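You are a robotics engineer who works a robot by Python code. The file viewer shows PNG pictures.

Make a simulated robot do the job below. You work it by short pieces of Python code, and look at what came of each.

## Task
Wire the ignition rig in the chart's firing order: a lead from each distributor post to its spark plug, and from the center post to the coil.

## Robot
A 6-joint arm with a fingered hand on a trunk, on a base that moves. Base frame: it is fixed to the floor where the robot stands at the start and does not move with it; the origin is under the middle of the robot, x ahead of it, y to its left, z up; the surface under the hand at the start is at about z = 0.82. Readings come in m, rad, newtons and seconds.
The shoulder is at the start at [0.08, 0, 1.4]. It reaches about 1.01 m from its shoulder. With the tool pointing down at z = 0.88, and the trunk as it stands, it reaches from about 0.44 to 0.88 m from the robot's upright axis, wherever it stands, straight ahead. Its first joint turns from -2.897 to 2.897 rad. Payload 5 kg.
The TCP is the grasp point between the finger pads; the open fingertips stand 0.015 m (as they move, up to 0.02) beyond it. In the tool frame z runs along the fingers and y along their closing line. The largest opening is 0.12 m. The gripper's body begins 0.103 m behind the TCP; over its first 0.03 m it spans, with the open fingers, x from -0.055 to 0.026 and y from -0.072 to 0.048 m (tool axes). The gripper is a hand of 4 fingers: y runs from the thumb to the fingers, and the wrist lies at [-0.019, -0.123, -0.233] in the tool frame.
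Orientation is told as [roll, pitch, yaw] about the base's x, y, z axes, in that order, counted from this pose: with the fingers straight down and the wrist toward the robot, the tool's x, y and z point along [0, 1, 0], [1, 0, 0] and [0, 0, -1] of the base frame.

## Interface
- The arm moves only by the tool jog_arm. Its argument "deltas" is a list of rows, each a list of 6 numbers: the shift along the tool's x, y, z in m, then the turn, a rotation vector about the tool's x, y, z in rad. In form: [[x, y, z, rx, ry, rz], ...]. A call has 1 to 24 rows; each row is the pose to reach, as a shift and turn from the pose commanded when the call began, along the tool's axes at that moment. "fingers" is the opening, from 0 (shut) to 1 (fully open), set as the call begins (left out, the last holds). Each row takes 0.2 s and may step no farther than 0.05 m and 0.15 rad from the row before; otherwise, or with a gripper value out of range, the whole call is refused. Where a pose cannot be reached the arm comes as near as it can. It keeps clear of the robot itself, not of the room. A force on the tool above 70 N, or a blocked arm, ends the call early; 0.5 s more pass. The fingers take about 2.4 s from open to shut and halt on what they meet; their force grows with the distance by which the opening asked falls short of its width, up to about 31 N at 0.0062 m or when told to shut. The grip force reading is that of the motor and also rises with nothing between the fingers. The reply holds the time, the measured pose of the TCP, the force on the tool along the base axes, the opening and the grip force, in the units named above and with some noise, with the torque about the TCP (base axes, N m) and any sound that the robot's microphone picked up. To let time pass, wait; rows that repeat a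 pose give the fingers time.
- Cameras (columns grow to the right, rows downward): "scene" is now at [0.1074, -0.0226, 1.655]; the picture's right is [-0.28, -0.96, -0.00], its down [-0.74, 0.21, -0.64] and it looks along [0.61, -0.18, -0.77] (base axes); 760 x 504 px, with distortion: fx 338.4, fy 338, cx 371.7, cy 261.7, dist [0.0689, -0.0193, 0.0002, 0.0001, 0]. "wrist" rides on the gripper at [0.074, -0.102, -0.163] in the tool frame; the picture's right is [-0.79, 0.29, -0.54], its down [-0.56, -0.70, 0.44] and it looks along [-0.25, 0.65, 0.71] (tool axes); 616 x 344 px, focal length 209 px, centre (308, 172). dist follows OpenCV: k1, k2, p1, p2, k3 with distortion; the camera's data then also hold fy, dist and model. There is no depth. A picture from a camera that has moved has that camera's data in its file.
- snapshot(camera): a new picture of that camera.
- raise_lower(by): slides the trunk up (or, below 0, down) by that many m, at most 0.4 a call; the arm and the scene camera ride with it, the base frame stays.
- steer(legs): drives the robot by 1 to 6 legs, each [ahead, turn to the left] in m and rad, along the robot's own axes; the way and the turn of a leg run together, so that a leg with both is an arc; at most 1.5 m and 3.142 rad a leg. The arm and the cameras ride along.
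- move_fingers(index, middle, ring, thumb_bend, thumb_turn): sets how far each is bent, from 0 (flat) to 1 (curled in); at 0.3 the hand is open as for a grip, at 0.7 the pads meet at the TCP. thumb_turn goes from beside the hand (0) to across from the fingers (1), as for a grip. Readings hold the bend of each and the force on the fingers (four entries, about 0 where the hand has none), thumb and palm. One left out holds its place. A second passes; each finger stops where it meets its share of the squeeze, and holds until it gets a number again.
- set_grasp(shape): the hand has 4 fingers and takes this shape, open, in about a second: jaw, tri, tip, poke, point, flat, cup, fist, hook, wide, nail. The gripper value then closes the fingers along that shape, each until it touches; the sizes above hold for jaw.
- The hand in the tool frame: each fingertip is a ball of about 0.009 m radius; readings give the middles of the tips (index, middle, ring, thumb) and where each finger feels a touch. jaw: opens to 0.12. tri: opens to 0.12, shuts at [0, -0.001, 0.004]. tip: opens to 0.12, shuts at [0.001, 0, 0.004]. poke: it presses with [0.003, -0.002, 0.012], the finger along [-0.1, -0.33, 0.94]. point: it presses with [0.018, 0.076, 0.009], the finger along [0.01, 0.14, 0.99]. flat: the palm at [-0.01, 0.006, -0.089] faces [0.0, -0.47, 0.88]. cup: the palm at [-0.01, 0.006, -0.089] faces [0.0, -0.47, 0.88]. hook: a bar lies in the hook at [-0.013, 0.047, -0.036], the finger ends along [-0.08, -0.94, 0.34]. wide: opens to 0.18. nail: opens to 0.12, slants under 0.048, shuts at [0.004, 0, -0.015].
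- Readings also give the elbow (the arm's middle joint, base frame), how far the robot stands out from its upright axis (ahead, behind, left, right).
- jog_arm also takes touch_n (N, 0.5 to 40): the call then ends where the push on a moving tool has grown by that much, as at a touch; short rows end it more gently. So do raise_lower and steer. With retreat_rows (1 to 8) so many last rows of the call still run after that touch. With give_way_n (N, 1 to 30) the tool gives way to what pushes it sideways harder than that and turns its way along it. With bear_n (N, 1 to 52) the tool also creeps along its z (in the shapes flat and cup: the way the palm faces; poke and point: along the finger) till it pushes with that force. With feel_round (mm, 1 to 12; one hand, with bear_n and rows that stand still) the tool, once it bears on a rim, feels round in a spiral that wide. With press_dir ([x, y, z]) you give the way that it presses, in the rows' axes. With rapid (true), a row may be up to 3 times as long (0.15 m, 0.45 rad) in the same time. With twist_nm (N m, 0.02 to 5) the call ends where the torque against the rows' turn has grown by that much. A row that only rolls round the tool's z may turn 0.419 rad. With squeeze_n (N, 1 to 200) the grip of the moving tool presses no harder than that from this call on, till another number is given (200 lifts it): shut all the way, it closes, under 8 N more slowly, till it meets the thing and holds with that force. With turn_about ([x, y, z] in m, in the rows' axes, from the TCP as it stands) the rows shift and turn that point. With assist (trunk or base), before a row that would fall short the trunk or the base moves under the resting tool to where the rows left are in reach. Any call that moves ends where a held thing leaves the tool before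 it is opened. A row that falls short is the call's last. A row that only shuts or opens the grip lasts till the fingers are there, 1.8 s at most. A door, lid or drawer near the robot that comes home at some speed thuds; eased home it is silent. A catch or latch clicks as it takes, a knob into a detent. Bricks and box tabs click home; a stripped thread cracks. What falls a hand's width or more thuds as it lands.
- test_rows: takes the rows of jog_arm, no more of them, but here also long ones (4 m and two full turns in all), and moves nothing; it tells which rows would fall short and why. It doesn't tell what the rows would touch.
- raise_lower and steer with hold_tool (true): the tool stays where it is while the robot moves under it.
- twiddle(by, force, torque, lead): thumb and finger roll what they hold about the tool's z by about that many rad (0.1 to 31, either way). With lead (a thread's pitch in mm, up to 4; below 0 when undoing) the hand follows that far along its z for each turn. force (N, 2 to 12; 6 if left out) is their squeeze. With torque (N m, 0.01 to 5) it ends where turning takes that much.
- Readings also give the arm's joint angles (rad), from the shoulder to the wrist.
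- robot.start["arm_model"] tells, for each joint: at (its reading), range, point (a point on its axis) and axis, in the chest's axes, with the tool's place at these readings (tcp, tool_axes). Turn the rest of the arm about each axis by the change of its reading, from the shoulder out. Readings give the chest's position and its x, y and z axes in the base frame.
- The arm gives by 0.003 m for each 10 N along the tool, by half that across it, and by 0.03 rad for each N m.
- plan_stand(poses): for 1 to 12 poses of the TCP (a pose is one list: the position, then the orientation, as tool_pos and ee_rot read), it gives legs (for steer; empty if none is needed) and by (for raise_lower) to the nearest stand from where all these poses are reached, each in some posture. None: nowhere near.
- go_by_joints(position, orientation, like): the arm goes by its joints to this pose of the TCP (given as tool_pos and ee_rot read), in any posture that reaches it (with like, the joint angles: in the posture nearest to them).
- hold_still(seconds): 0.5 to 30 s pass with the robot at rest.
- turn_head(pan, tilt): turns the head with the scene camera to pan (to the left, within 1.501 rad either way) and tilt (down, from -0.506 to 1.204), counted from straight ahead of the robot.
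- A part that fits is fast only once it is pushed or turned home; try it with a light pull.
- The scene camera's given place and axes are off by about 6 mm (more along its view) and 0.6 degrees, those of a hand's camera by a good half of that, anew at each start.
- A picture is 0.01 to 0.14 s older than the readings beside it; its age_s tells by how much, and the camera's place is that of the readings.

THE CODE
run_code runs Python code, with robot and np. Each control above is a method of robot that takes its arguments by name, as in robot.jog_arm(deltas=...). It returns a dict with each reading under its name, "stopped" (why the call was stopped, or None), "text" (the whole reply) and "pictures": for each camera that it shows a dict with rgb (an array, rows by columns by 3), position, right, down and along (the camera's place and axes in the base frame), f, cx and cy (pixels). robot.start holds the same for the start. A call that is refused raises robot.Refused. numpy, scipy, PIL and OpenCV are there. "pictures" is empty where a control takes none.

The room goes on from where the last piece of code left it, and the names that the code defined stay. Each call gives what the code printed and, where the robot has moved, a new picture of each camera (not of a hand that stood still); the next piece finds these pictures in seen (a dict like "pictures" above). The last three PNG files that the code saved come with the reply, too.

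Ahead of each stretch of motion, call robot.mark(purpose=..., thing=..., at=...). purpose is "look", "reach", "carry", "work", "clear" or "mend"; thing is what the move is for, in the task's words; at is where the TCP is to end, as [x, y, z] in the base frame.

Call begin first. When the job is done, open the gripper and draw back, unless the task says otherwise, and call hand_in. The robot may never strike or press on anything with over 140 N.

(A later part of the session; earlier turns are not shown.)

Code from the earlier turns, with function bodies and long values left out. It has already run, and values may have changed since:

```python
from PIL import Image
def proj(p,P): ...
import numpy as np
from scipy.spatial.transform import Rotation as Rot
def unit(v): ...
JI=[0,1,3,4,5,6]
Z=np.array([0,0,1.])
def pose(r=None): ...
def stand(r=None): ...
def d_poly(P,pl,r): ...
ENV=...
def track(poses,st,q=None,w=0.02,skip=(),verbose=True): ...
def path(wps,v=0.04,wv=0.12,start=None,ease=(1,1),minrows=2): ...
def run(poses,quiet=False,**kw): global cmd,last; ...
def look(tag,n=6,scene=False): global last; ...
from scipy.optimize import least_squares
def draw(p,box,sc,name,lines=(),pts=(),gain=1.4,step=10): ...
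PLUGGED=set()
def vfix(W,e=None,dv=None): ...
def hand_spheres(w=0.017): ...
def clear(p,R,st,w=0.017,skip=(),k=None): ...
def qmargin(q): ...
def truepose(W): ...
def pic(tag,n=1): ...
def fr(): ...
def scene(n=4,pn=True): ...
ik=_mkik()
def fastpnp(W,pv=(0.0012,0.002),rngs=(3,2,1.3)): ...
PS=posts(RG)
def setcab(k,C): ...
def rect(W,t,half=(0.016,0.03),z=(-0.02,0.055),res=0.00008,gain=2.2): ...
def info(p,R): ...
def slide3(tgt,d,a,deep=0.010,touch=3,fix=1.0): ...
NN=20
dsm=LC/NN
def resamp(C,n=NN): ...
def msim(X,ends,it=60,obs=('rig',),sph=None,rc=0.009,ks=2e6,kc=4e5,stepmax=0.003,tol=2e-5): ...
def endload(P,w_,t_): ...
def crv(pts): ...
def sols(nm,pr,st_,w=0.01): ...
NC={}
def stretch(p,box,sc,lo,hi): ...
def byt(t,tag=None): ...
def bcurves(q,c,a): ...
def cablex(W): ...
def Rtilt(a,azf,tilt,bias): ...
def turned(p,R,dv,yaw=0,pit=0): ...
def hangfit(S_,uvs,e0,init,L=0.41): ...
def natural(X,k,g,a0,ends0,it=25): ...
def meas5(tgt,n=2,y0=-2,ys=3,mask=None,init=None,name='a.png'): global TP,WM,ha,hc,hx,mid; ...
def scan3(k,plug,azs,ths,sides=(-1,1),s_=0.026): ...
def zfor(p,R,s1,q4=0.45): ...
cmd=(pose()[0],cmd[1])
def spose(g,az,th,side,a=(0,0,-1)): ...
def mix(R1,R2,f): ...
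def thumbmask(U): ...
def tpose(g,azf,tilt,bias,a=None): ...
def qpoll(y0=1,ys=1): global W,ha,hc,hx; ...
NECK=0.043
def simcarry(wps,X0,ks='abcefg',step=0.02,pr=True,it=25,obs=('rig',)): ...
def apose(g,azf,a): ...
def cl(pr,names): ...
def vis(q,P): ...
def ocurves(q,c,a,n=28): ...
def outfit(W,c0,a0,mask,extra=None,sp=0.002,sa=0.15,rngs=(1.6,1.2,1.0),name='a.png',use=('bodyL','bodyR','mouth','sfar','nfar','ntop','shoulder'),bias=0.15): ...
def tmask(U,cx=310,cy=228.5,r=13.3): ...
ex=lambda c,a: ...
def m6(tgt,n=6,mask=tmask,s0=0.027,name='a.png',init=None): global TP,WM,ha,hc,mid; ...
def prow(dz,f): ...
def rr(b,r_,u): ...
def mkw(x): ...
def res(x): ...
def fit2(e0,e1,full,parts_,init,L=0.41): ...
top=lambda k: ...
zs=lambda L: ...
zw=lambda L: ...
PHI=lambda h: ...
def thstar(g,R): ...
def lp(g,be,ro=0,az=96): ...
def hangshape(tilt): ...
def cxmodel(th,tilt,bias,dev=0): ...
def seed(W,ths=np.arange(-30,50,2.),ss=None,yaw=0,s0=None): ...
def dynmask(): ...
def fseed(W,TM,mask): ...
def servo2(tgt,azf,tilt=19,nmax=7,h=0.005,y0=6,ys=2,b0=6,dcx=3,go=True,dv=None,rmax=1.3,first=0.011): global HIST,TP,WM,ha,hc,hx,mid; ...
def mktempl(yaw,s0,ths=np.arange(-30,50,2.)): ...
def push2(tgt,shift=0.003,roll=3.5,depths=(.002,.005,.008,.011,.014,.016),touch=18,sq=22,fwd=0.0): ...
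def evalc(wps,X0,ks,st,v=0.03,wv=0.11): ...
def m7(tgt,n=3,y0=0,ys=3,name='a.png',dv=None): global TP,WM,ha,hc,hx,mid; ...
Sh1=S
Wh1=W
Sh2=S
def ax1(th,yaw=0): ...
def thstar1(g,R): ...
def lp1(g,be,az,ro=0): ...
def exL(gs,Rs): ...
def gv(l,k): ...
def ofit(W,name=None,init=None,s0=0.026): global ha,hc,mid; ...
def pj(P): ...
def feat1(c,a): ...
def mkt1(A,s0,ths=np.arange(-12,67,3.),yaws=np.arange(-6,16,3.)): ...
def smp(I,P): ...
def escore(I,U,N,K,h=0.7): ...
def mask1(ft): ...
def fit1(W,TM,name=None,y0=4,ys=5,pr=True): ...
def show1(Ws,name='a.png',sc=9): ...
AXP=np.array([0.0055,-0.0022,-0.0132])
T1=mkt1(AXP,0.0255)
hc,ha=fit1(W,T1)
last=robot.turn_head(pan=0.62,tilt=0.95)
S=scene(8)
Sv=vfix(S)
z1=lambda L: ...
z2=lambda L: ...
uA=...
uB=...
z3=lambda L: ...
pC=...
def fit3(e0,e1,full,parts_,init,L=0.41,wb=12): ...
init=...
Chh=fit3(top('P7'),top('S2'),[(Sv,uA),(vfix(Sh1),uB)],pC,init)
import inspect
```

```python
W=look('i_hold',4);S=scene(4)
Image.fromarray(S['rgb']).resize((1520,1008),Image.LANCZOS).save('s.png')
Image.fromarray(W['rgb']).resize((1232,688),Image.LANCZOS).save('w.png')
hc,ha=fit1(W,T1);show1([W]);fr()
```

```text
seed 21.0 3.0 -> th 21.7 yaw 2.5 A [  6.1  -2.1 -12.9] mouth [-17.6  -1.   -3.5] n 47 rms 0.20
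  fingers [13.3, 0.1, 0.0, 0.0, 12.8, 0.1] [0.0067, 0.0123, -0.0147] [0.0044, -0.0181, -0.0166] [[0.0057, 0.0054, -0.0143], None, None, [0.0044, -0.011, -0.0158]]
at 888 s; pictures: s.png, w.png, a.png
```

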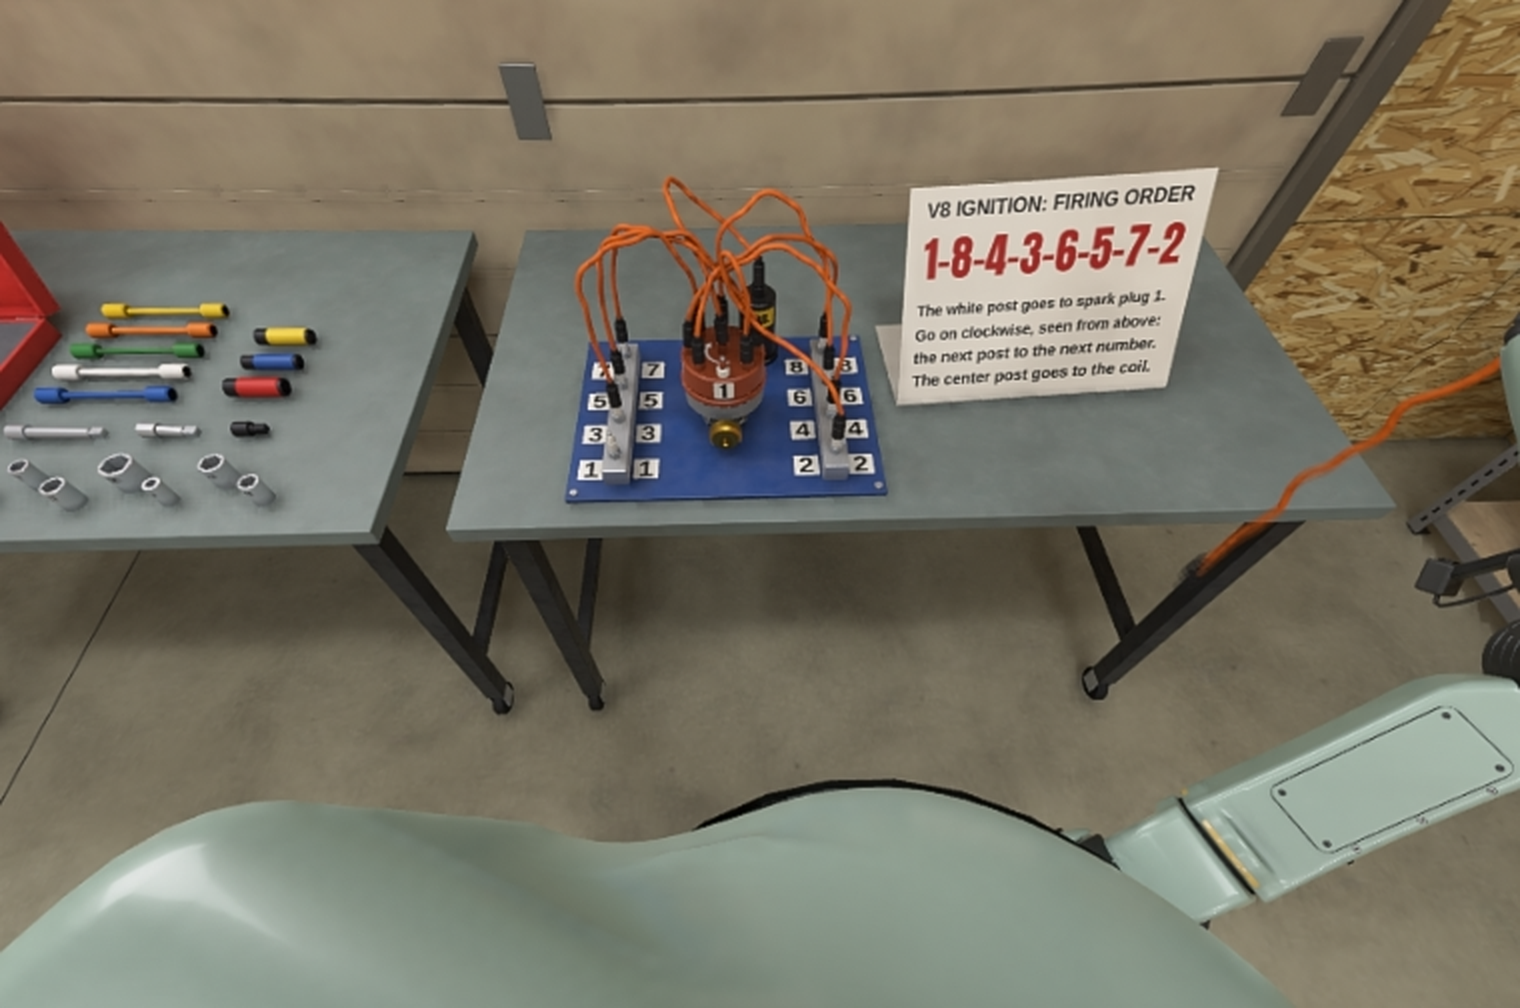

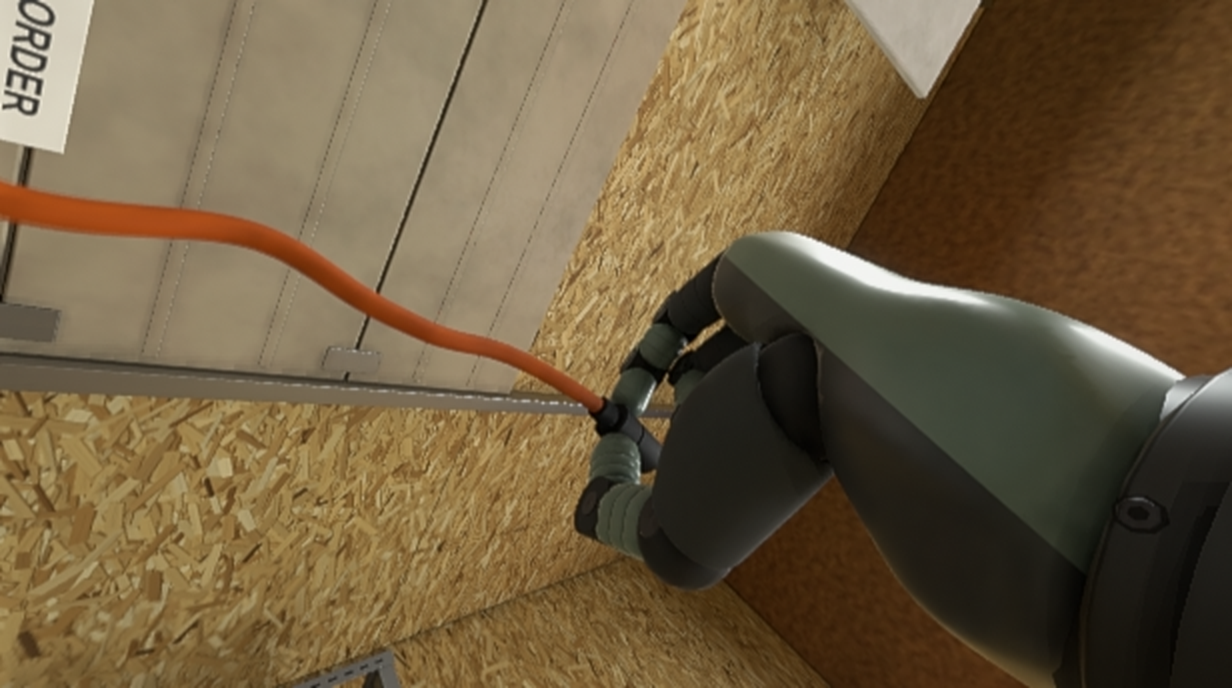

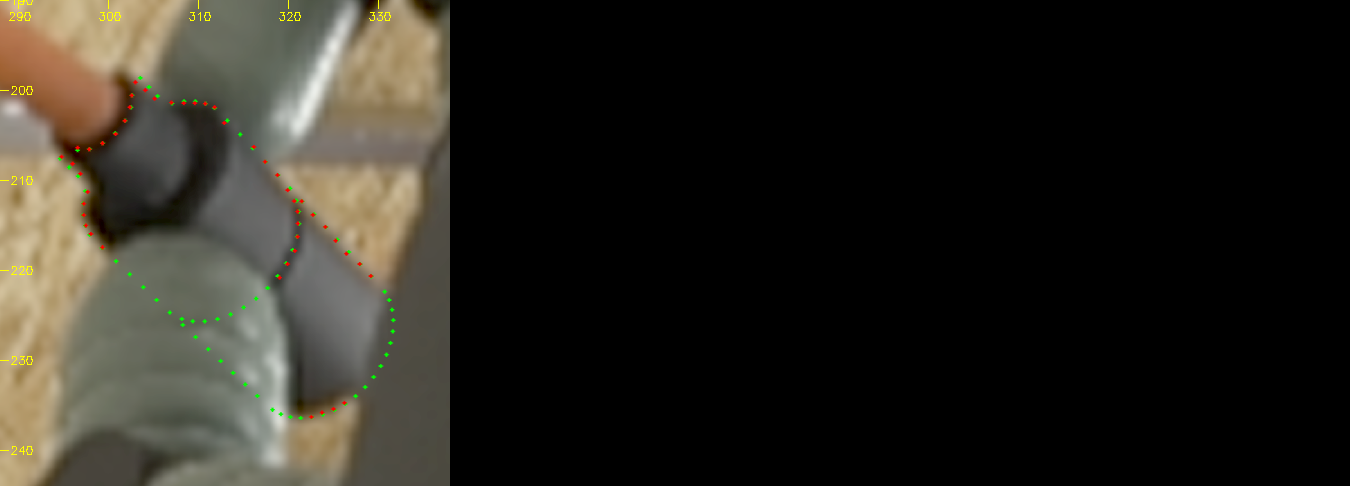

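```python
st=stand();print(info(*cmd))
print(np.round(last['joint angles'],2))
tgt='S1'
def wpm(azf,tilt,bias,z,dxy=(0,0)):
    R=Rtilt(ha,azf,tilt,bias);return (PS[tgt]+[dxy[0],dxy[1],z]-R@hc,R)
WP=[tpose((0.33,-0.05,1.30),0,135,3),tpose((0.40,0.22,1.28),35,110,3),tpose((0.45,0.37,1.22),60,80,3),tpose((0.475,0.42,1.08),68,55,3),wpm(68,38,3,0.025),wpm(68,24,3,0.006),wpm(68,0,3,-0.016)]
for w in WP: sols(str(np.round(w[0],3)),w,st)
track(path(WP,v=0.04,wv=0.12),st,skip=('table',));
```

```text
boot azm -125 tilt 147 | fingers az -51 down -15
[ 0.53  0.51  0.    1.72  1.76 -0.73 -2.42]
[ 0.34  -0.055  1.309] [([0.19, 0.31, 1.96, 2.04, -0.87, -2.17], 0.58), ([0.19, 0.31, 1.96, -1.1, 0.87, 0.97], 0.58)] [(0.3546, 'cab_h', 'cam'), (0.3572, 'rig', 'cam'), (0.365, 'cab_f', 'thumb')]
[0.413 0.219 1.286] [([-0.37, 0.21, 2.01, 2.05, -0.63, -1.86], 0.48), ([-0.37, 0.21, 2.01, -1.09, 0.63, 1.28], 0.48)] [(0.1952, 'cab_h', 'thumb'), (0.2195, 'cab_f', 'thumb'), (0.2196, 'cab_g', 'thumb')]
[0.464 0.374 1.221] [([-0.66, 0.25, 1.85, 1.89, -0.46, -1.32], 0.52), ([-0.66, 0.25, 1.85, -1.25, 0.46, 1.82], 0.52)] [(0.1493, 'cab_h', 'curl'), (0.1597, 'cab_d', 'thumb'), (0.1715, 'cab_g', 'curl')]
[0.487 0.426 1.076] [([-0.75, 0.21, 1.62, 1.84, -0.4, -1.05], 0.48), ([-0.75, 0.21, 1.62, -1.3, 0.4, 2.09], 0.48)] [(0.0908, 'cab_d', 'itip'), (0.0927, 'cab_g', 'palm'), (0.0959, 'cab_h', 'palm')]
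[0.501 0.433 0.946] [([-0.77, 0.21, 1.36, 1.97, -0.35, -1.06], 0.48), ([-0.77, 0.21, 1.36, -1.17, 0.35, 2.09], 0.48)] [(0.0341, 'rig', 'ttip'), (0.057, 'cab_d', 'index'), (0.086, 'board', 'palm')]
[0.505 0.432 0.928] [([-0.77, 0.21, 1.42, 1.28, -0.33, -0.21], 0.48), ([-0.77, 0.21, 1.42, -1.86, 0.33, 2.93], 0.07)] [(0.021, 'rig', 'ttip'), (0.0476, 'cab_d', 'index'), (0.0766, 'board', 'curl')]
[0.511 0.43  0.906] [([-0.75, 0.27, 1.46, 0.68, -0.62, 0.66], 0.54), ([-0.75, 0.27, 1.46, -2.46, 0.62, -2.49], 0.4)] [(0.0042, 'rig', 'ttip'), (0.0399, 'cab_d', 'index'), (0.0527, 'board', 'palm')]
rows 36 joint margin 0.48 (27, 1) max dq 0.44 end q [-0.75  0.27  0.    1.46  0.68 -0.62  0.66] 
 clear [(0.0076, 'rig', 'ttip', 35), (0.0367, 'cab_d', 'index', 33), (0.0527, 'board', 'palm', 35), (0.079, 'cab_g', 'palm', 27), (0.0958, 'cab_h', 'palm', 25), (0.0963, 'cab_c', 'index', 35)]
at 888 s; pictures: none, as the robot has not moved
```

```python
def simhang(rows,X=None,every=3):
    out=[]
    for i,(p,R) in enumerate(rows):
        a=R@ha;e=p+R@hc-a*NECK
        if X is None:
            X={'i':np.array([e-a*dsm*j for j in range(NN+1)])};X=msim(X,{'i':((e,-a),None)},it=200,obs=(),stepmax=0.01)
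        X={'i':X['i']+(e-X['i'][0])};X=msim(X,{'i':((e,-a),None)},it=60,obs=('table',),stepmax=0.006);C=X['i'];out.append(C)
        if i%every==0 or i==len(rows)-1:
            M=endload(C,0,-a);t=unit(C[-1]-C[-2]);print(i,np.round(p,2),info(p,R),'end mouth',np.round(C[-1]+t*0.043,3),'My %.1f'%(M@R[:,1]),'tab %.3f'%ENV['table'](np.vstack([C,C[-1]+t*0.043])).min())
    return out
rows=path(WP,v=0.04,wv=0.12);o=simhang([cmd]+rows)
```

```text
0 [ 0.24 -0.36  1.3 ] boot azm -125 tilt 147 | fingers az -51 down -15 end mouth [ 0.275 -0.296  0.834] My -0.5 tab 0.136
3 [ 0.27 -0.28  1.31] boot azm -115 tilt 145 | fingers az -40 down -16 end mouth [ 0.292 -0.212  0.838] My -0.2 tab 0.119
6 [ 0.31 -0.17  1.31] boot azm -100 tilt 141 | fingers az -23 down -17 end mouth [ 0.312 -0.088  0.842] My 0.2 tab 0.100
9 [ 0.34 -0.06  1.31] boot azm -87 tilt 135 | fingers az -11 down -17 end mouth [0.328 0.037 0.847] My 0.6 tab 0.087
12 [0.37 0.06 1.3 ] boot azm -74 tilt 126 | fingers az 0 down -15 end mouth [0.333 0.164 0.851] My 0.7 tab 0.083
15 [0.4  0.18 1.29] boot azm -58 tilt 115 | fingers az 13 down -12 end mouth [0.327 0.283 0.852] My 0.8 tab 0.089
18 [0.43 0.28 1.27] boot azm -43 tilt 101 | fingers az 26 down -7 end mouth [0.316 0.379 0.85 ] My 0.8 tab 0.099
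21 [0.46 0.36 1.24] boot azm -30 tilt 85 | fingers az 38 down -1 end mouth [0.303 0.439 0.84 ] My 1.0 tab 0.109
24 [0.48 0.41 1.15] boot azm -22 tilt 67 | fingers az 47 down 6 end mouth [0.293 0.476 0.791] My 1.2 tab 0.113
27 [0.49 0.43 1.04] boot azm -19 tilt 51 | fingers az 53 down 11 end mouth [0.29  0.488 0.705] My 1.4 tab 0.103
30 [0.5  0.43 0.94] boot azm -19 tilt 35 | fingers az 56 down 16 end mouth [0.293 0.494 0.637] My 1.5 tab 0.082
33 [0.51 0.43 0.92] boot azm -19 tilt 14 | fingers az 63 down 20 end mouth [0.293 0.494 0.655] My 1.6 tab 0.079
code175:3: RuntimeWarning: invalid value encountered in arccos
  return 'boot azm %.0f tilt %.0f | fingers az %.0f down %.0f'%(np.degrees(np.arctan2(an[1],an[0])),np.degrees(np.arccos(-an[2])),np.degrees(np.arctan2(f[1],f[0])),np.degrees(np.arcsin(-f[2])))
36 [0.51 0.43 0.91] boot azm 50 tilt nan | fingers az 68 down 22 end mouth [0.295 0.493 0.671] My 1.6 tab 0.076
at 888 s; pictures: none, as the robot has not moved
```

```python
tgt='S1';Ws=[];bias=5.0;az=68
def thof(a): return float(np.degrees(np.arctan2(a[2],abs(a[0]))))
def meas(pnp=False,dv=None):
    global hc,ha,bias,AXP
    W=pic('sv');th0=thof(ha);c,a=fit1(W,T1);Ws.append(W);ok=len(W['fit'][1])>=22
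    if ok: hc,ha=c,a;AXP=c-a*0.0255;bias=float(np.clip(bias-1.5*(thof(a)-th0),-20,20))
    ok=ok and -2<thof(ha)<58;d=aa=None
    if pnp:
        W['dv']=np.zeros(6) if dv is None else dv.copy();nn=fastpnp(W,rngs=(4,3,2,1.3));TP_=truepose(W);d=TP_[0]+TP_[1]@hc-PS[tgt];aa=TP_[1]@ha
        W['off']=TP_[0]+TP_[1]@hc-(cmd[0]+cmd[1]@hc);print('  pnp',nn,'d',np.round(d*1000,1),'off',np.round(W['off']*1000,1),'axis',np.round(aa,2),'bias',round(bias,1));ok=ok and nn[0]>=20 and nn[1]<0.5
    return ok,d,aa,W
def wpo(azf,tilt,z,off):
    R=Rtilt(ha,azf,tilt,bias);return (PS[tgt]+[0,0,z]-off-R@hc,R)
robot.mark(purpose="carry",thing="last lead's boot to spark plug 1",at=list(map(float,WP[-1][0])))
def go():
    r=run(path([tpose((0.33,-0.05,1.30),0,135,bias),tpose((0.40,0.22,1.28),35,110,bias),tpose((0.45,0.37,1.22),60,80,bias),tpose((0.475,0.42,1.08),68,55,bias)],v=0.04,wv=0.12))
    ok,d,a,W=meas(True)
    if r['stopped'] or not(-2<thof(ha)<58): return 'B'
    off=np.clip(W['off'],-0.004,0.004)
    r=run(path([wpo(az,38,0.025,off)],v=0.035,wv=0.12));ok,d,a,W=meas(True,W['dv'])
    if r['stopped'] or not ok: return 'C'
    r=run(path([wpo(az,24,0.0065,W['off'])],v=0.012,wv=0.11));ok,d,a,W=meas(True,W['dv'])
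    if r['stopped'] or not ok or np.linalg.norm(d[:2])>0.004 or d[2]<0.003: return 'D'
    r=slide3(tgt,d,a);ok,d,a,W=meas(True,W['dv']);return 'slid'
print(go());fr();show1(Ws);Image.fromarray(np.hstack([rect(w,PS[tgt],z=(-0.03,0.05)) for w in Ws[-3:]])).save('c.png')
```

```text
t 895.1 stop None pos [0.4906 0.4232 1.0678] err [ 3.2 -3.5 -8.7] [-0.001  0.004 -0.002] F [-0.4, -0.8, 0.3] w 0.0096 gf 22.7
   {'touch': [[0.004, 0.0062, -0.015], None, None, [0.0043, -0.0109, -0.0157]], "joints allow a turn about the tool's z of": [0.0, -2.618]}
seed 12.0 3.0 -> th 12.3 yaw 2.5 A [  5.8  -1.6 -13.1] mouth [-19.1  -0.5  -7.6] n 41 rms 0.42
  pnp (0, 9) d [ -8.4 -13.3 149.4] off [ 3.4 -2.2 -9.1] axis [ 0.71 -0.39 -0.58] bias 19.0
t 897.1 stop None pos [0.4986 0.4347 0.9462] err [ 2.7  0.4 -6.6] [-0.002  0.001 -0.003] F [0.8, 0.1, -0.2] w 0.0097 gf 29.1
   {'touch': [[0.0048, 0.0052, -0.0154], None, None, [0.0034, -0.0108, -0.0171]], "joints allow a turn about the tool's z of": [0.349, -0.524]}
seed 30.0 15.0 -> th 28.0 yaw 12.7 A [  5.8  -1.4 -13.6] mouth [-16.2   4.2  -2. ] n 37 rms 0.28
  pnp (65, 0.21180554584825156) d [ 4.7  5.9 26.6] off [ 3.7 -0.2 -7.6] axis [ 0.79  0.14 -0.59] bias -4.5
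t 900.4 stop None pos [0.5036 0.4313 0.9268] err [ 3.5 -1.5 -7.1] [-0.007  0.005 -0.007] F [1.0, -0.4, 0.2] w 0.0101 gf 13.2
   {'touch': [[0.0038, 0.006, -0.0148], None, None, [0.0059, -0.0111, -0.016]], "joints allow a turn about the tool's z of": [2.618, 0.0]}
seed 12.0 9.0 -> th 9.1 yaw 7.8 A [  4.5  -1.4 -13.5] mouth [-20.4   2.   -9.5] n 45 rms 0.32
  pnp (34, 0.09656209159207722) d [-7.  -6.3  6.9] off [ 2.6  0.  -6.4] axis [ 0.12 -0.43 -0.89] bias 20.0
D
  fingers [13.2, 0.0, 0.1, 0.0, 13.3, 0.1] [0.0067, 0.0124, -0.0154] [0.0039, -0.0184, -0.0158] [[0.0038, 0.006, -0.0148], None, None, [0.0059, -0.0111, -0.016]]
at 901 s; pictures: scene, wrist, a.png, c.png
```

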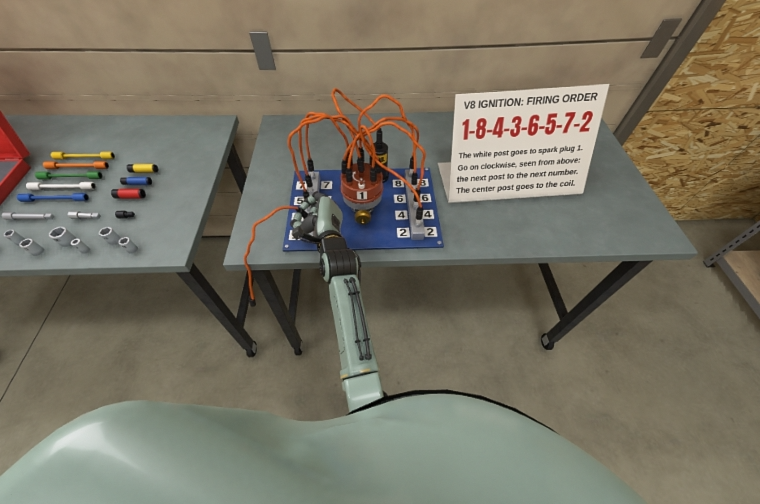

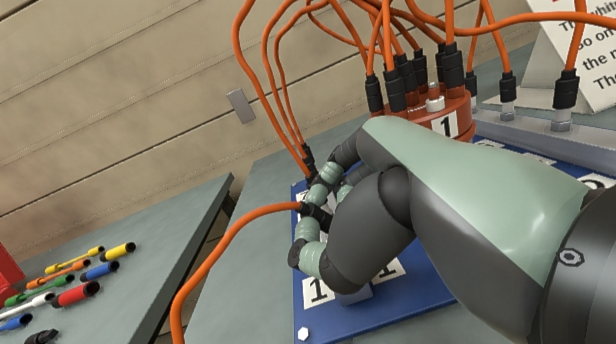

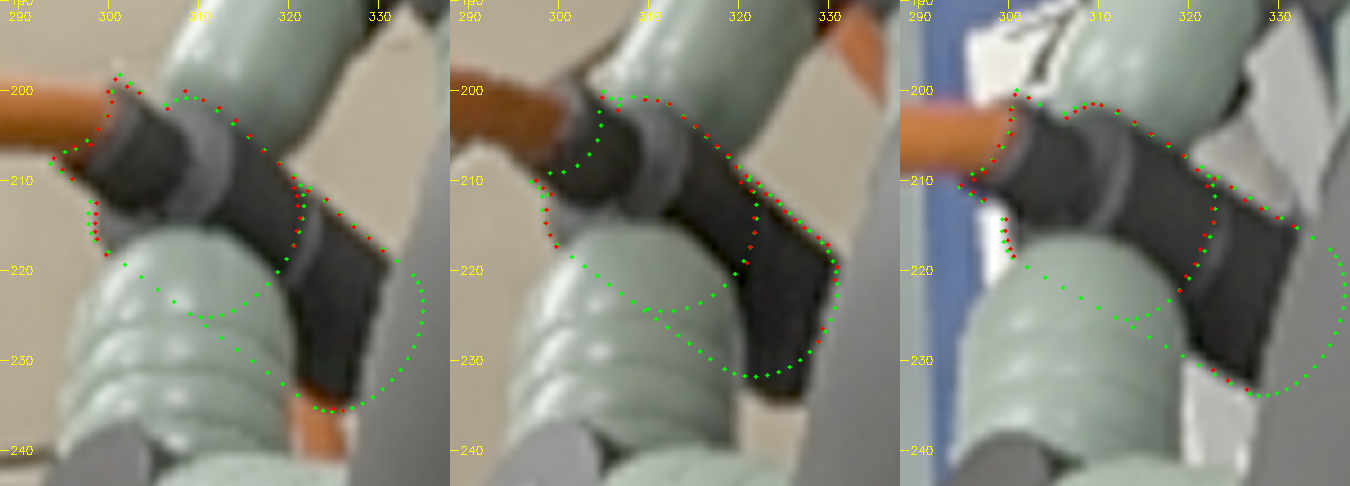

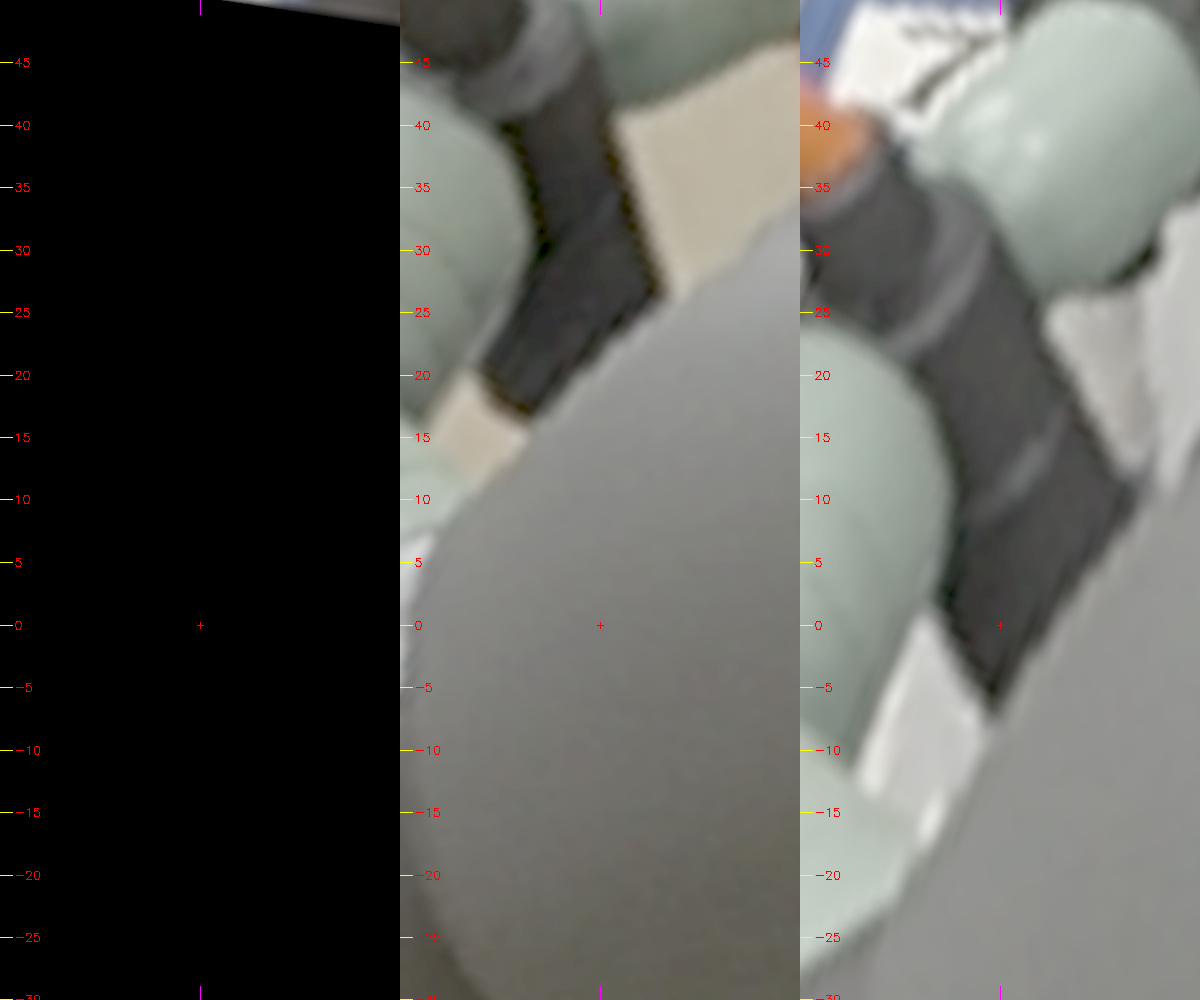

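```python
W=look('s1d',4);T1=mkt1(np.array([0.0052,-0.0016,-0.0134]),0.0255,ths=np.arange(-15,50,3.),yaws=np.arange(-3,13,2.));hc,ha=fit1(W,T1);W['dv']=Ws[-1]['dv'].copy();print(fastpnp(W,rngs=(4,3,2,1.3)),np.round(W['dv']*1000,1));TP=truepose(W)
d=TP[0]+TP[1]@hc-PS[tgt];a=TP[1]@ha;print('d',np.round(d*1000,1),'a',np.round(a,2),info(*TP),np.round((TP[0]-pose()[0])*1000,1));show1([W],sc=14)
Image.fromarray(W['rgb']).resize((1232,688),Image.LANCZOS).save('w.png');print(np.round(last['joint angles'],2))
```

```text
seed 3.0 9.0 -> th -3.2 yaw 6.3 A [  4.   -1.7 -13.9] mouth [-21.3   1.1 -15.4] n 43 rms 0.25
(33, 0.0929877599396474) [-0.5 -0.7 -0.1 -0.2  1.1 -2.4]
d [-10.9 -10.5   8.7] a [-0.01 -0.58 -0.81] boot azm -91 tilt 35 | fingers az 55 down 27 [-0.8  1.7  0.5]
[-0.84  0.2   0.    1.59  0.25 -0.48  0.86]
at 904 s; pictures: w.png
```

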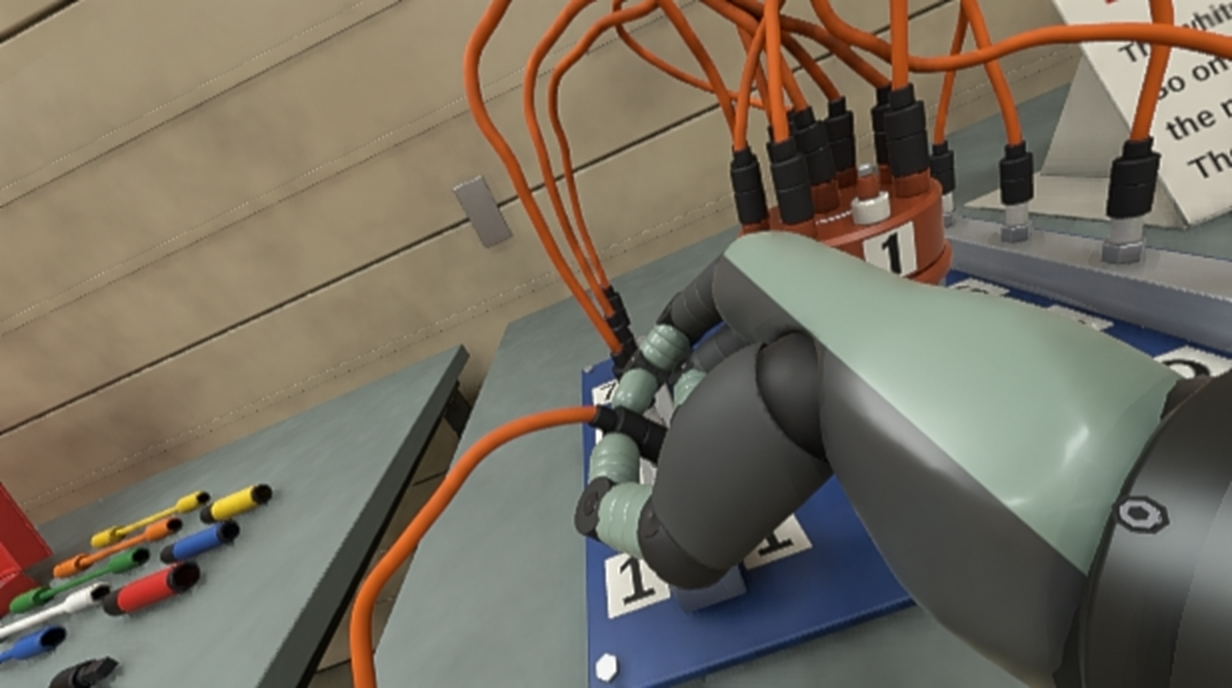

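```python
st=stand();OFF=TP[0]-cmd[0];print(np.round(OFF*1000,1));hk,ck=ha.copy(),hc.copy()
for th in(-25,-15,-8,0,8,15):
    a_=ax1(th,5);c_=AXP+a_*0.0255;print('th',th)
    for nm,az_,tl,bi,z in(('rec',68,40,35,0.06),('rec',68,40,35,0.10),('C',68,34,15,0.022),('D',68,24,12,0.0065),('seat',68,0,0,-0.016)):
        R=Rtilt(a_,az_,tl,bi);p=PS['S1']+[0,0,z]-R@c_;kk=ik(p,R,st,False)
        print('   ',nm,z,[(np.round(u[0][JI],2).tolist(),round(float(qmargin(u[0])),2)) for u in kk if u[0][5]<0],[c for c in clear(p,R,st,0.009)][:3])
```

```text
[ 2.8  0.2 -6.5]
th -25
    rec 0.06 [] [(-0.0615, 'table', 'wrist'), (-0.0374, 'board', 'wrist'), (0.0189, 'rig', 'wrist')]
    rec 0.1 [] [(-0.0576, 'table', 'wrist'), (-0.0278, 'board', 'wrist'), (0.024, 'rig', 'wrist')]
    C 0.022 [] [(-0.0546, 'table', 'wrist'), (-0.0287, 'board', 'wrist'), (0.002, 'rig', 'curl')]
    D 0.0065 [] [(-0.0354, 'table', 'wrist'), (-0.0189, 'board', 'wrist'), (-0.0007, 'rig', 'curl')]
    seat -0.016 [([-0.78, 0.42, 0.72, 2.63, -0.81, -0.74], 0.23)] [(-0.0147, 'board', 'palm'), (-0.0121, 'table', 'wrist'), (-0.0072, 'rig', 'curl')]
th -15
    rec 0.06 [] [(-0.0434, 'table', 'wrist'), (-0.0167, 'board', 'wrist'), (0.0301, 'rig', 'wrist')]
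    rec 0.1 [] [(-0.0292, 'table', 'wrist'), (0.0007, 'board', 'wrist'), (0.0304, 'rig', 'wrist')]
    C 0.022 [] [(-0.0322, 'table', 'wrist'), (-0.007, 'board', 'wrist'), (0.0074, 'rig', 'curl')]
    D 0.0065 [([-0.74, 0.58, 0.4, 2.62, -1.17, -1.16], 0.24)] [(-0.0157, 'table', 'wrist'), (-0.0002, 'board', 'palm'), (0.0058, 'rig', 'curl')]
    seat -0.016 [([-0.75, 0.33, 0.97, 2.32, -0.6, -0.55], 0.54)] [(0.0007, 'board', 'palm'), (0.001, 'rig', 'curl'), (0.0062, 'table', 'palm')]
th -8
    rec 0.06 [] [(-0.0262, 'table', 'wrist'), (0.0011, 'board', 'wrist'), (0.0335, 'rig', 'wrist')]
    rec 0.1 [([-0.76, 0.58, 0.56, 2.72, -1.25, -1.17], 0.14)] [(-0.0049, 'table', 'wrist'), (0.0224, 'board', 'wrist'), (0.0395, 'rig', 'wrist')]
    C 0.022 [([-0.73, 0.56, 0.47, 2.59, -1.18, -1.28], 0.27)] [(-0.0115, 'table', 'wrist'), (0.0106, 'board', 'wrist'), (0.012, 'rig', 'curl')]
    D 0.0065 [([-0.73, 0.43, 0.77, 2.51, -0.9, -1.07], 0.36)] [(0.003, 'table', 'wrist'), (0.0107, 'rig', 'curl'), (0.0121, 'board', 'palm')]
    seat -0.016 [([-0.74, 0.29, 1.11, 2.02, -0.5, -0.32], 0.56)] [(0.0039, 'rig', 'ttip'), (0.012, 'board', 'palm'), (0.0187, 'table', 'palm')]
th 0
    rec 0.06 [([-0.75, 0.53, 0.59, 2.68, -1.16, -1.24], 0.18)] [(-0.0012, 'table', 'wrist'), (0.0234, 'board', 'wrist'), (0.0316, 'rig', 'palm')]
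    rec 0.1 [([-0.75, 0.44, 0.88, 2.64, -0.99, -1.14], 0.23)] [(0.0242, 'table', 'wrist'), (0.0454, 'rig', 'palm'), (0.0484, 'board', 'wrist')]
    C 0.022 [([-0.73, 0.4, 0.84, 2.5, -0.9, -1.22], 0.36)] [(0.0128, 'table', 'wrist'), (0.0176, 'rig', 'curl'), (0.0297, 'board', 'palm')]
    D 0.0065 [([-0.73, 0.33, 1.0, 2.35, -0.7, -0.98], 0.51)] [(0.0147, 'rig', 'curl'), (0.0245, 'table', 'wrist'), (0.0284, 'board', 'palm')]
    seat -0.016 [([-0.74, 0.27, 1.24, 1.58, -0.46, 0.03], 0.54)] [(0.0043, 'rig', 'ttip'), (0.0219, 'board', 'palm'), (0.0286, 'table', 'palm')]
th 8
    rec 0.06 [([-0.74, 0.39, 0.9, 2.6, -0.91, -1.21], 0.26)] [(0.0255, 'table', 'wrist'), (0.0354, 'rig', 'palm'), (0.046, 'board', 'wrist')]
    rec 0.1 [([-0.74, 0.35, 1.09, 2.53, -0.78, -1.1], 0.33)] [(0.0493, 'rig', 'palm'), (0.0543, 'table', 'fore'), (0.0611, 'cab_d', 'curl')]
    C 0.022 [([-0.73, 0.31, 1.06, 2.38, -0.69, -1.16], 0.48)] [(0.0234, 'rig', 'curl'), (0.0373, 'table', 'wrist'), (0.0454, 'board', 'palm')]
    D 0.0065 [([-0.74, 0.27, 1.18, 2.12, -0.52, -0.83], 0.54)] [(0.0184, 'rig', 'curl'), (0.0457, 'board', 'palm'), (0.046, 'table', 'wrist')]
    seat -0.016 [([-0.74, 0.26, 1.34, 1.15, -0.49, 0.37], 0.53)] [(0.0048, 'rig', 'ttip'), (0.0327, 'board', 'palm'), (0.0394, 'table', 'palm')]
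th 15
    rec 0.06 [([-0.74, 0.32, 1.09, 2.51, -0.72, -1.17], 0.35)] [(0.0412, 'rig', 'palm'), (0.0485, 'table', 'wrist'), (0.0612, 'cab_d', 'index')]
    rec 0.1 [([-0.74, 0.29, 1.24, 2.4, -0.62, -1.04], 0.46)] [(0.0547, 'rig', 'palm'), (0.0632, 'cab_d', 'index'), (0.0644, 'cab_g', 'palm')]
    C 0.022 [([-0.75, 0.26, 1.21, 2.24, -0.52, -1.08], 0.53)] [(0.0284, 'rig', 'curl'), (0.056, 'cab_d', 'index'), (0.0563, 'table', 'wrist')]
    D 0.0065 [([-0.75, 0.23, 1.31, 1.82, -0.4, -0.59], 0.5)] [(0.0216, 'rig', 'curl'), (0.0485, 'cab_d', 'index'), (0.0593, 'board', 'palm')]
    seat -0.016 [([-0.74, 0.26, 1.42, 0.85, -0.56, 0.6], 0.53)] [(0.0051, 'rig', 'ttip'), (0.041, 'cab_d', 'index'), (0.0427, 'board', 'palm')]
at 904 s; pictures: none, as the robot has not moved
```

```python
def hangM(p,R,a_,c_):
    a=R@a_;e=p+R@c_-a*NECK;X={'i':np.array([e-a*dsm*j for j in range(NN+1)])};X=msim(X,{'i':((e,-a),None)},it=150,obs=(),stepmax=0.012);C=X['i'];S_,N=hand_spheres(0.009);P=p+S_[:,:3]@R.T;dd=d_poly(P,C[3:],0.0035)-S_[:,3]
    return round(float(endload(C,0,-a)@R[:,1]),1),np.round(C[-1],2).tolist(),N[dd.argmin()],round(float(dd.min()),3)
print('now',hangM(*TP,ha,hc))
a_=ax1(12,5);c_=AXP+a_*0.0255
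for bi in(0,10,20,30):
    R=Rtilt(a_,68,30,bi);print(bi,hangM(PS['S1']+[0,0,0.02]-R@c_,R,a_,c_))
for th in(-25,-15,-5,5):
    a_=ax1(th,5);c_=AXP+a_*0.0255;print('th',th)
    for az_,tl,bi in((68,30,45),(80,30,45),(80,40,40),(80,25,60)):
        for z in np.arange(0.03,0.33,0.02):
            R=Rtilt(a_,az_,tl,bi);p=PS['S1']+[-0.015,0,z]-R@c_;kk=[u for u in ik(p,R,st,False) if u[0][5]<0]
            if kk and qmargin(kk[0][0])>0.12 and clear(p,R,st,0.009)[0][0]>0.015: print('  ',az_,tl,bi,round(z,2),np.round(kk[0][0][JI],2),hangM(p,R,a_,c_));break
```

```text
now (-17.9, [0.5, 0.66, 0.69], 'ttip', 0.059)
0 (0.4, [0.26, 0.52, 0.72], 'thumb', 0.047)
10 (3.9, [0.25, 0.48, 0.72], 'thumb', 0.046)
20 (7.4, [0.25, 0.43, 0.72], 'thumb', 0.044)
30 (10.6, [0.25, 0.39, 0.72], 'thumb', 0.042)
th -25
   68 30 45 0.29 [-0.82  0.43  1.33  2.73 -0.7  -0.7 ] (13.9, [0.25, 0.32, 0.99], 'cam', 0.034)
   80 30 45 0.17 [-0.77  0.56  0.75  2.68 -1.21 -0.64] (13.9, [0.28, 0.27, 0.87], 'cam', 0.034)
   80 40 40 0.23 [-0.78  0.64  0.72  2.74 -1.32 -0.71] (12.6, [0.28, 0.3, 0.9], 'cam', 0.056)
   80 25 60 0.15 [-0.78  0.49  0.86  2.68 -1.07 -0.53] (17.1, [0.32, 0.22, 0.86], 'cam', -0.016)
th -15
   68 30 45 0.13 [-0.79  0.41  0.96  2.73 -0.96 -0.9 ] (14.2, [0.25, 0.32, 0.83], 'cam', 0.027)
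   80 30 45 0.13 [-0.73  0.51  0.79  2.56 -1.15 -0.68] (14.2, [0.28, 0.27, 0.83], 'cam', 0.027)
   80 40 40 0.17 [-0.75  0.61  0.66  2.64 -1.31 -0.81] (12.9, [0.28, 0.3, 0.84], 'cam', 0.044)
   80 25 60 0.11 [-0.74  0.45  0.87  2.53 -1.03 -0.54] (17.3, [0.32, 0.22, 0.82], 'cam', -0.019)
th -5
   68 30 45 0.07 [-0.76  0.38  0.91  2.65 -0.92 -0.98] (14.4, [0.25, 0.32, 0.77], 'wrist', 0.015)
   80 30 45 0.09 [-0.7   0.46  0.84  2.43 -1.07 -0.71] (14.4, [0.28, 0.27, 0.79], 'wrist', 0.015)
   80 40 40 0.13 [-0.71  0.53  0.75  2.54 -1.21 -0.86] (13.1, [0.28, 0.3, 0.8], 'cam', 0.036)
   80 25 60 0.07 [-0.7   0.42  0.89  2.38 -0.98 -0.56] (17.5, [0.32, 0.22, 0.78], 'wrist', -0.043)
th 5
   68 30 45 0.03 [-0.75  0.32  0.97  2.55 -0.8  -1.01] (14.6, [0.25, 0.32, 0.73], 'wrist', 0.013)
   80 30 45 0.05 [-0.67  0.41  0.9   2.3  -0.97 -0.73] (14.6, [0.28, 0.27, 0.75], 'wrist', 0.013)
   80 40 40 0.09 [-0.69  0.46  0.83  2.44 -1.1  -0.9 ] (13.4, [0.28, 0.3, 0.76], 'cam', 0.033)
   80 25 60 0.03 [-0.67  0.39  0.92  2.22 -0.91 -0.56] (17.6, [0.32, 0.22, 0.74], 'wrist', -0.044)
at 904 s; pictures: none, as the robot has not moved
```

```python
T1=mkt1(np.array([0.0048,-0.0016,-0.0135]),0.0255,ths=np.arange(-45,50,3.),yaws=np.arange(1,9,2.))
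def subT(T,lo,hi):
    m=[i for i,t in enumerate(T['T']) if lo<=t[0]<=hi];return dict(T,T=[T['T'][i] for i in m],U=T['U'][m],N=T['N'][m])
import time
t0=time.time()
for w in Ws+[W]: fit1(w,T1,y0=4,ys=2.5)
print(time.time()-t0)
show1(Ws+[W],sc=8)
def recp(th,a_,c_,off):
    z=float(np.interp(th,[-35,-25,-15,-5,5,15],[0.30,0.22,0.14,0.09,0.06,0.045]));az_=float(np.interp(th,[-35,-20,0],[84,76,70]));R=Rtilt(a_,az_,32,45);return (PS['S1']+[-0.012,0,z]-off-R@c_,R)
for th in(-35,-25,-15,-5):
    a_=ax1(th,5);pr=recp(th,a_,AXP+a_*0.0255,OFF);mid_=(cmd[0]*0.5+pr[0]*0.5+[0,0,0.015],Rot.from_matrix([cmd[1],pr[1]]).mean(weights=[0.6,0.4]).as_matrix());track([(p+OFF,R) for p,R in path([mid_,pr],v=0.035,wv=0.12)],st,w=0.009)
```

```text
seed 15.0 3.0 -> th 12.4 yaw 2.4 A [  5.9  -1.5 -13. ] mouth [-19.   -0.4  -7.5] n 38 rms 0.37
seed 18.0 3.0 -> th 15.2 yaw 3.3 A [  5.3  -1.3 -13.2] mouth [-19.3   0.2  -6.5] n 44 rms 0.33
seed 9.0 7.0 -> th 8.3 yaw 7.1 A [  4.4  -1.4 -13.4] mouth [-20.6   1.8  -9.7] n 45 rms 0.30
seed 0.0 7.0 -> th -3.1 yaw 6.1 A [  4.   -1.7 -13.9] mouth [-21.3   1.1 -15.3] n 42 rms 0.26
0.28062891960144043
rows 16 joint margin 0.11 (15, 4) max dq 0.20 end q [-0.81  0.59  0.    1.01  2.75 -1.07 -0.42] 
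 clear [(0.0358, 'rig', 'ttip', 0), (0.049, 'cab_d', 'palm', 13), (0.0698, 'cab_g', 'palm', 6), (0.086, 'cab_h', 'palm', 7), (0.0869, 'cab_f', 'palm', 7), (0.0913, 'board', 'curl', 0)]
rows 14 joint margin 0.17 (13, 4) max dq 0.25 end q [-0.78  0.53  0.    0.94  2.69 -1.09 -0.61] 
 clear [(0.0354, 'rig', 'ttip', 0), (0.0481, 'cab_d', 'palm', 13), (0.0678, 'cab_g', 'palm', 6), (0.0707, 'table', 'wrist', 13), (0.0737, 'board', 'fore', 13), (0.0847, 'cab_f', 'palm', 8)]
rows 12 joint margin 0.21 (11, 4) max dq 0.33 end q [-0.76  0.48  0.    0.85  2.65 -1.09 -0.79] 
 clear [(0.0249, 'table', 'fore', 11), (0.0336, 'rig', 'ttip', 0), (0.045, 'board', 'fore', 11), (0.0477, 'cab_d', 'curl', 11), (0.0666, 'cab_g', 'palm', 8), (0.0847, 'cab_f', 'palm', 10)]
rows 11 joint margin 0.27 (10, 4) max dq 0.37 end q [-0.74  0.41  0.    0.9   2.6  -0.98 -0.9 ] 
 clear [(0.0275, 'table', 'wrist', 10), (0.032, 'rig', 'ttip', 0), (0.0501, 'cab_d', 'index', 0), (0.0502, 'board', 'wrist', 10), (0.0748, 'cab_g', 'curl', 9), (0.095, 'cab_f', 'index', 10)]
at 904 s; pictures: a.png
```

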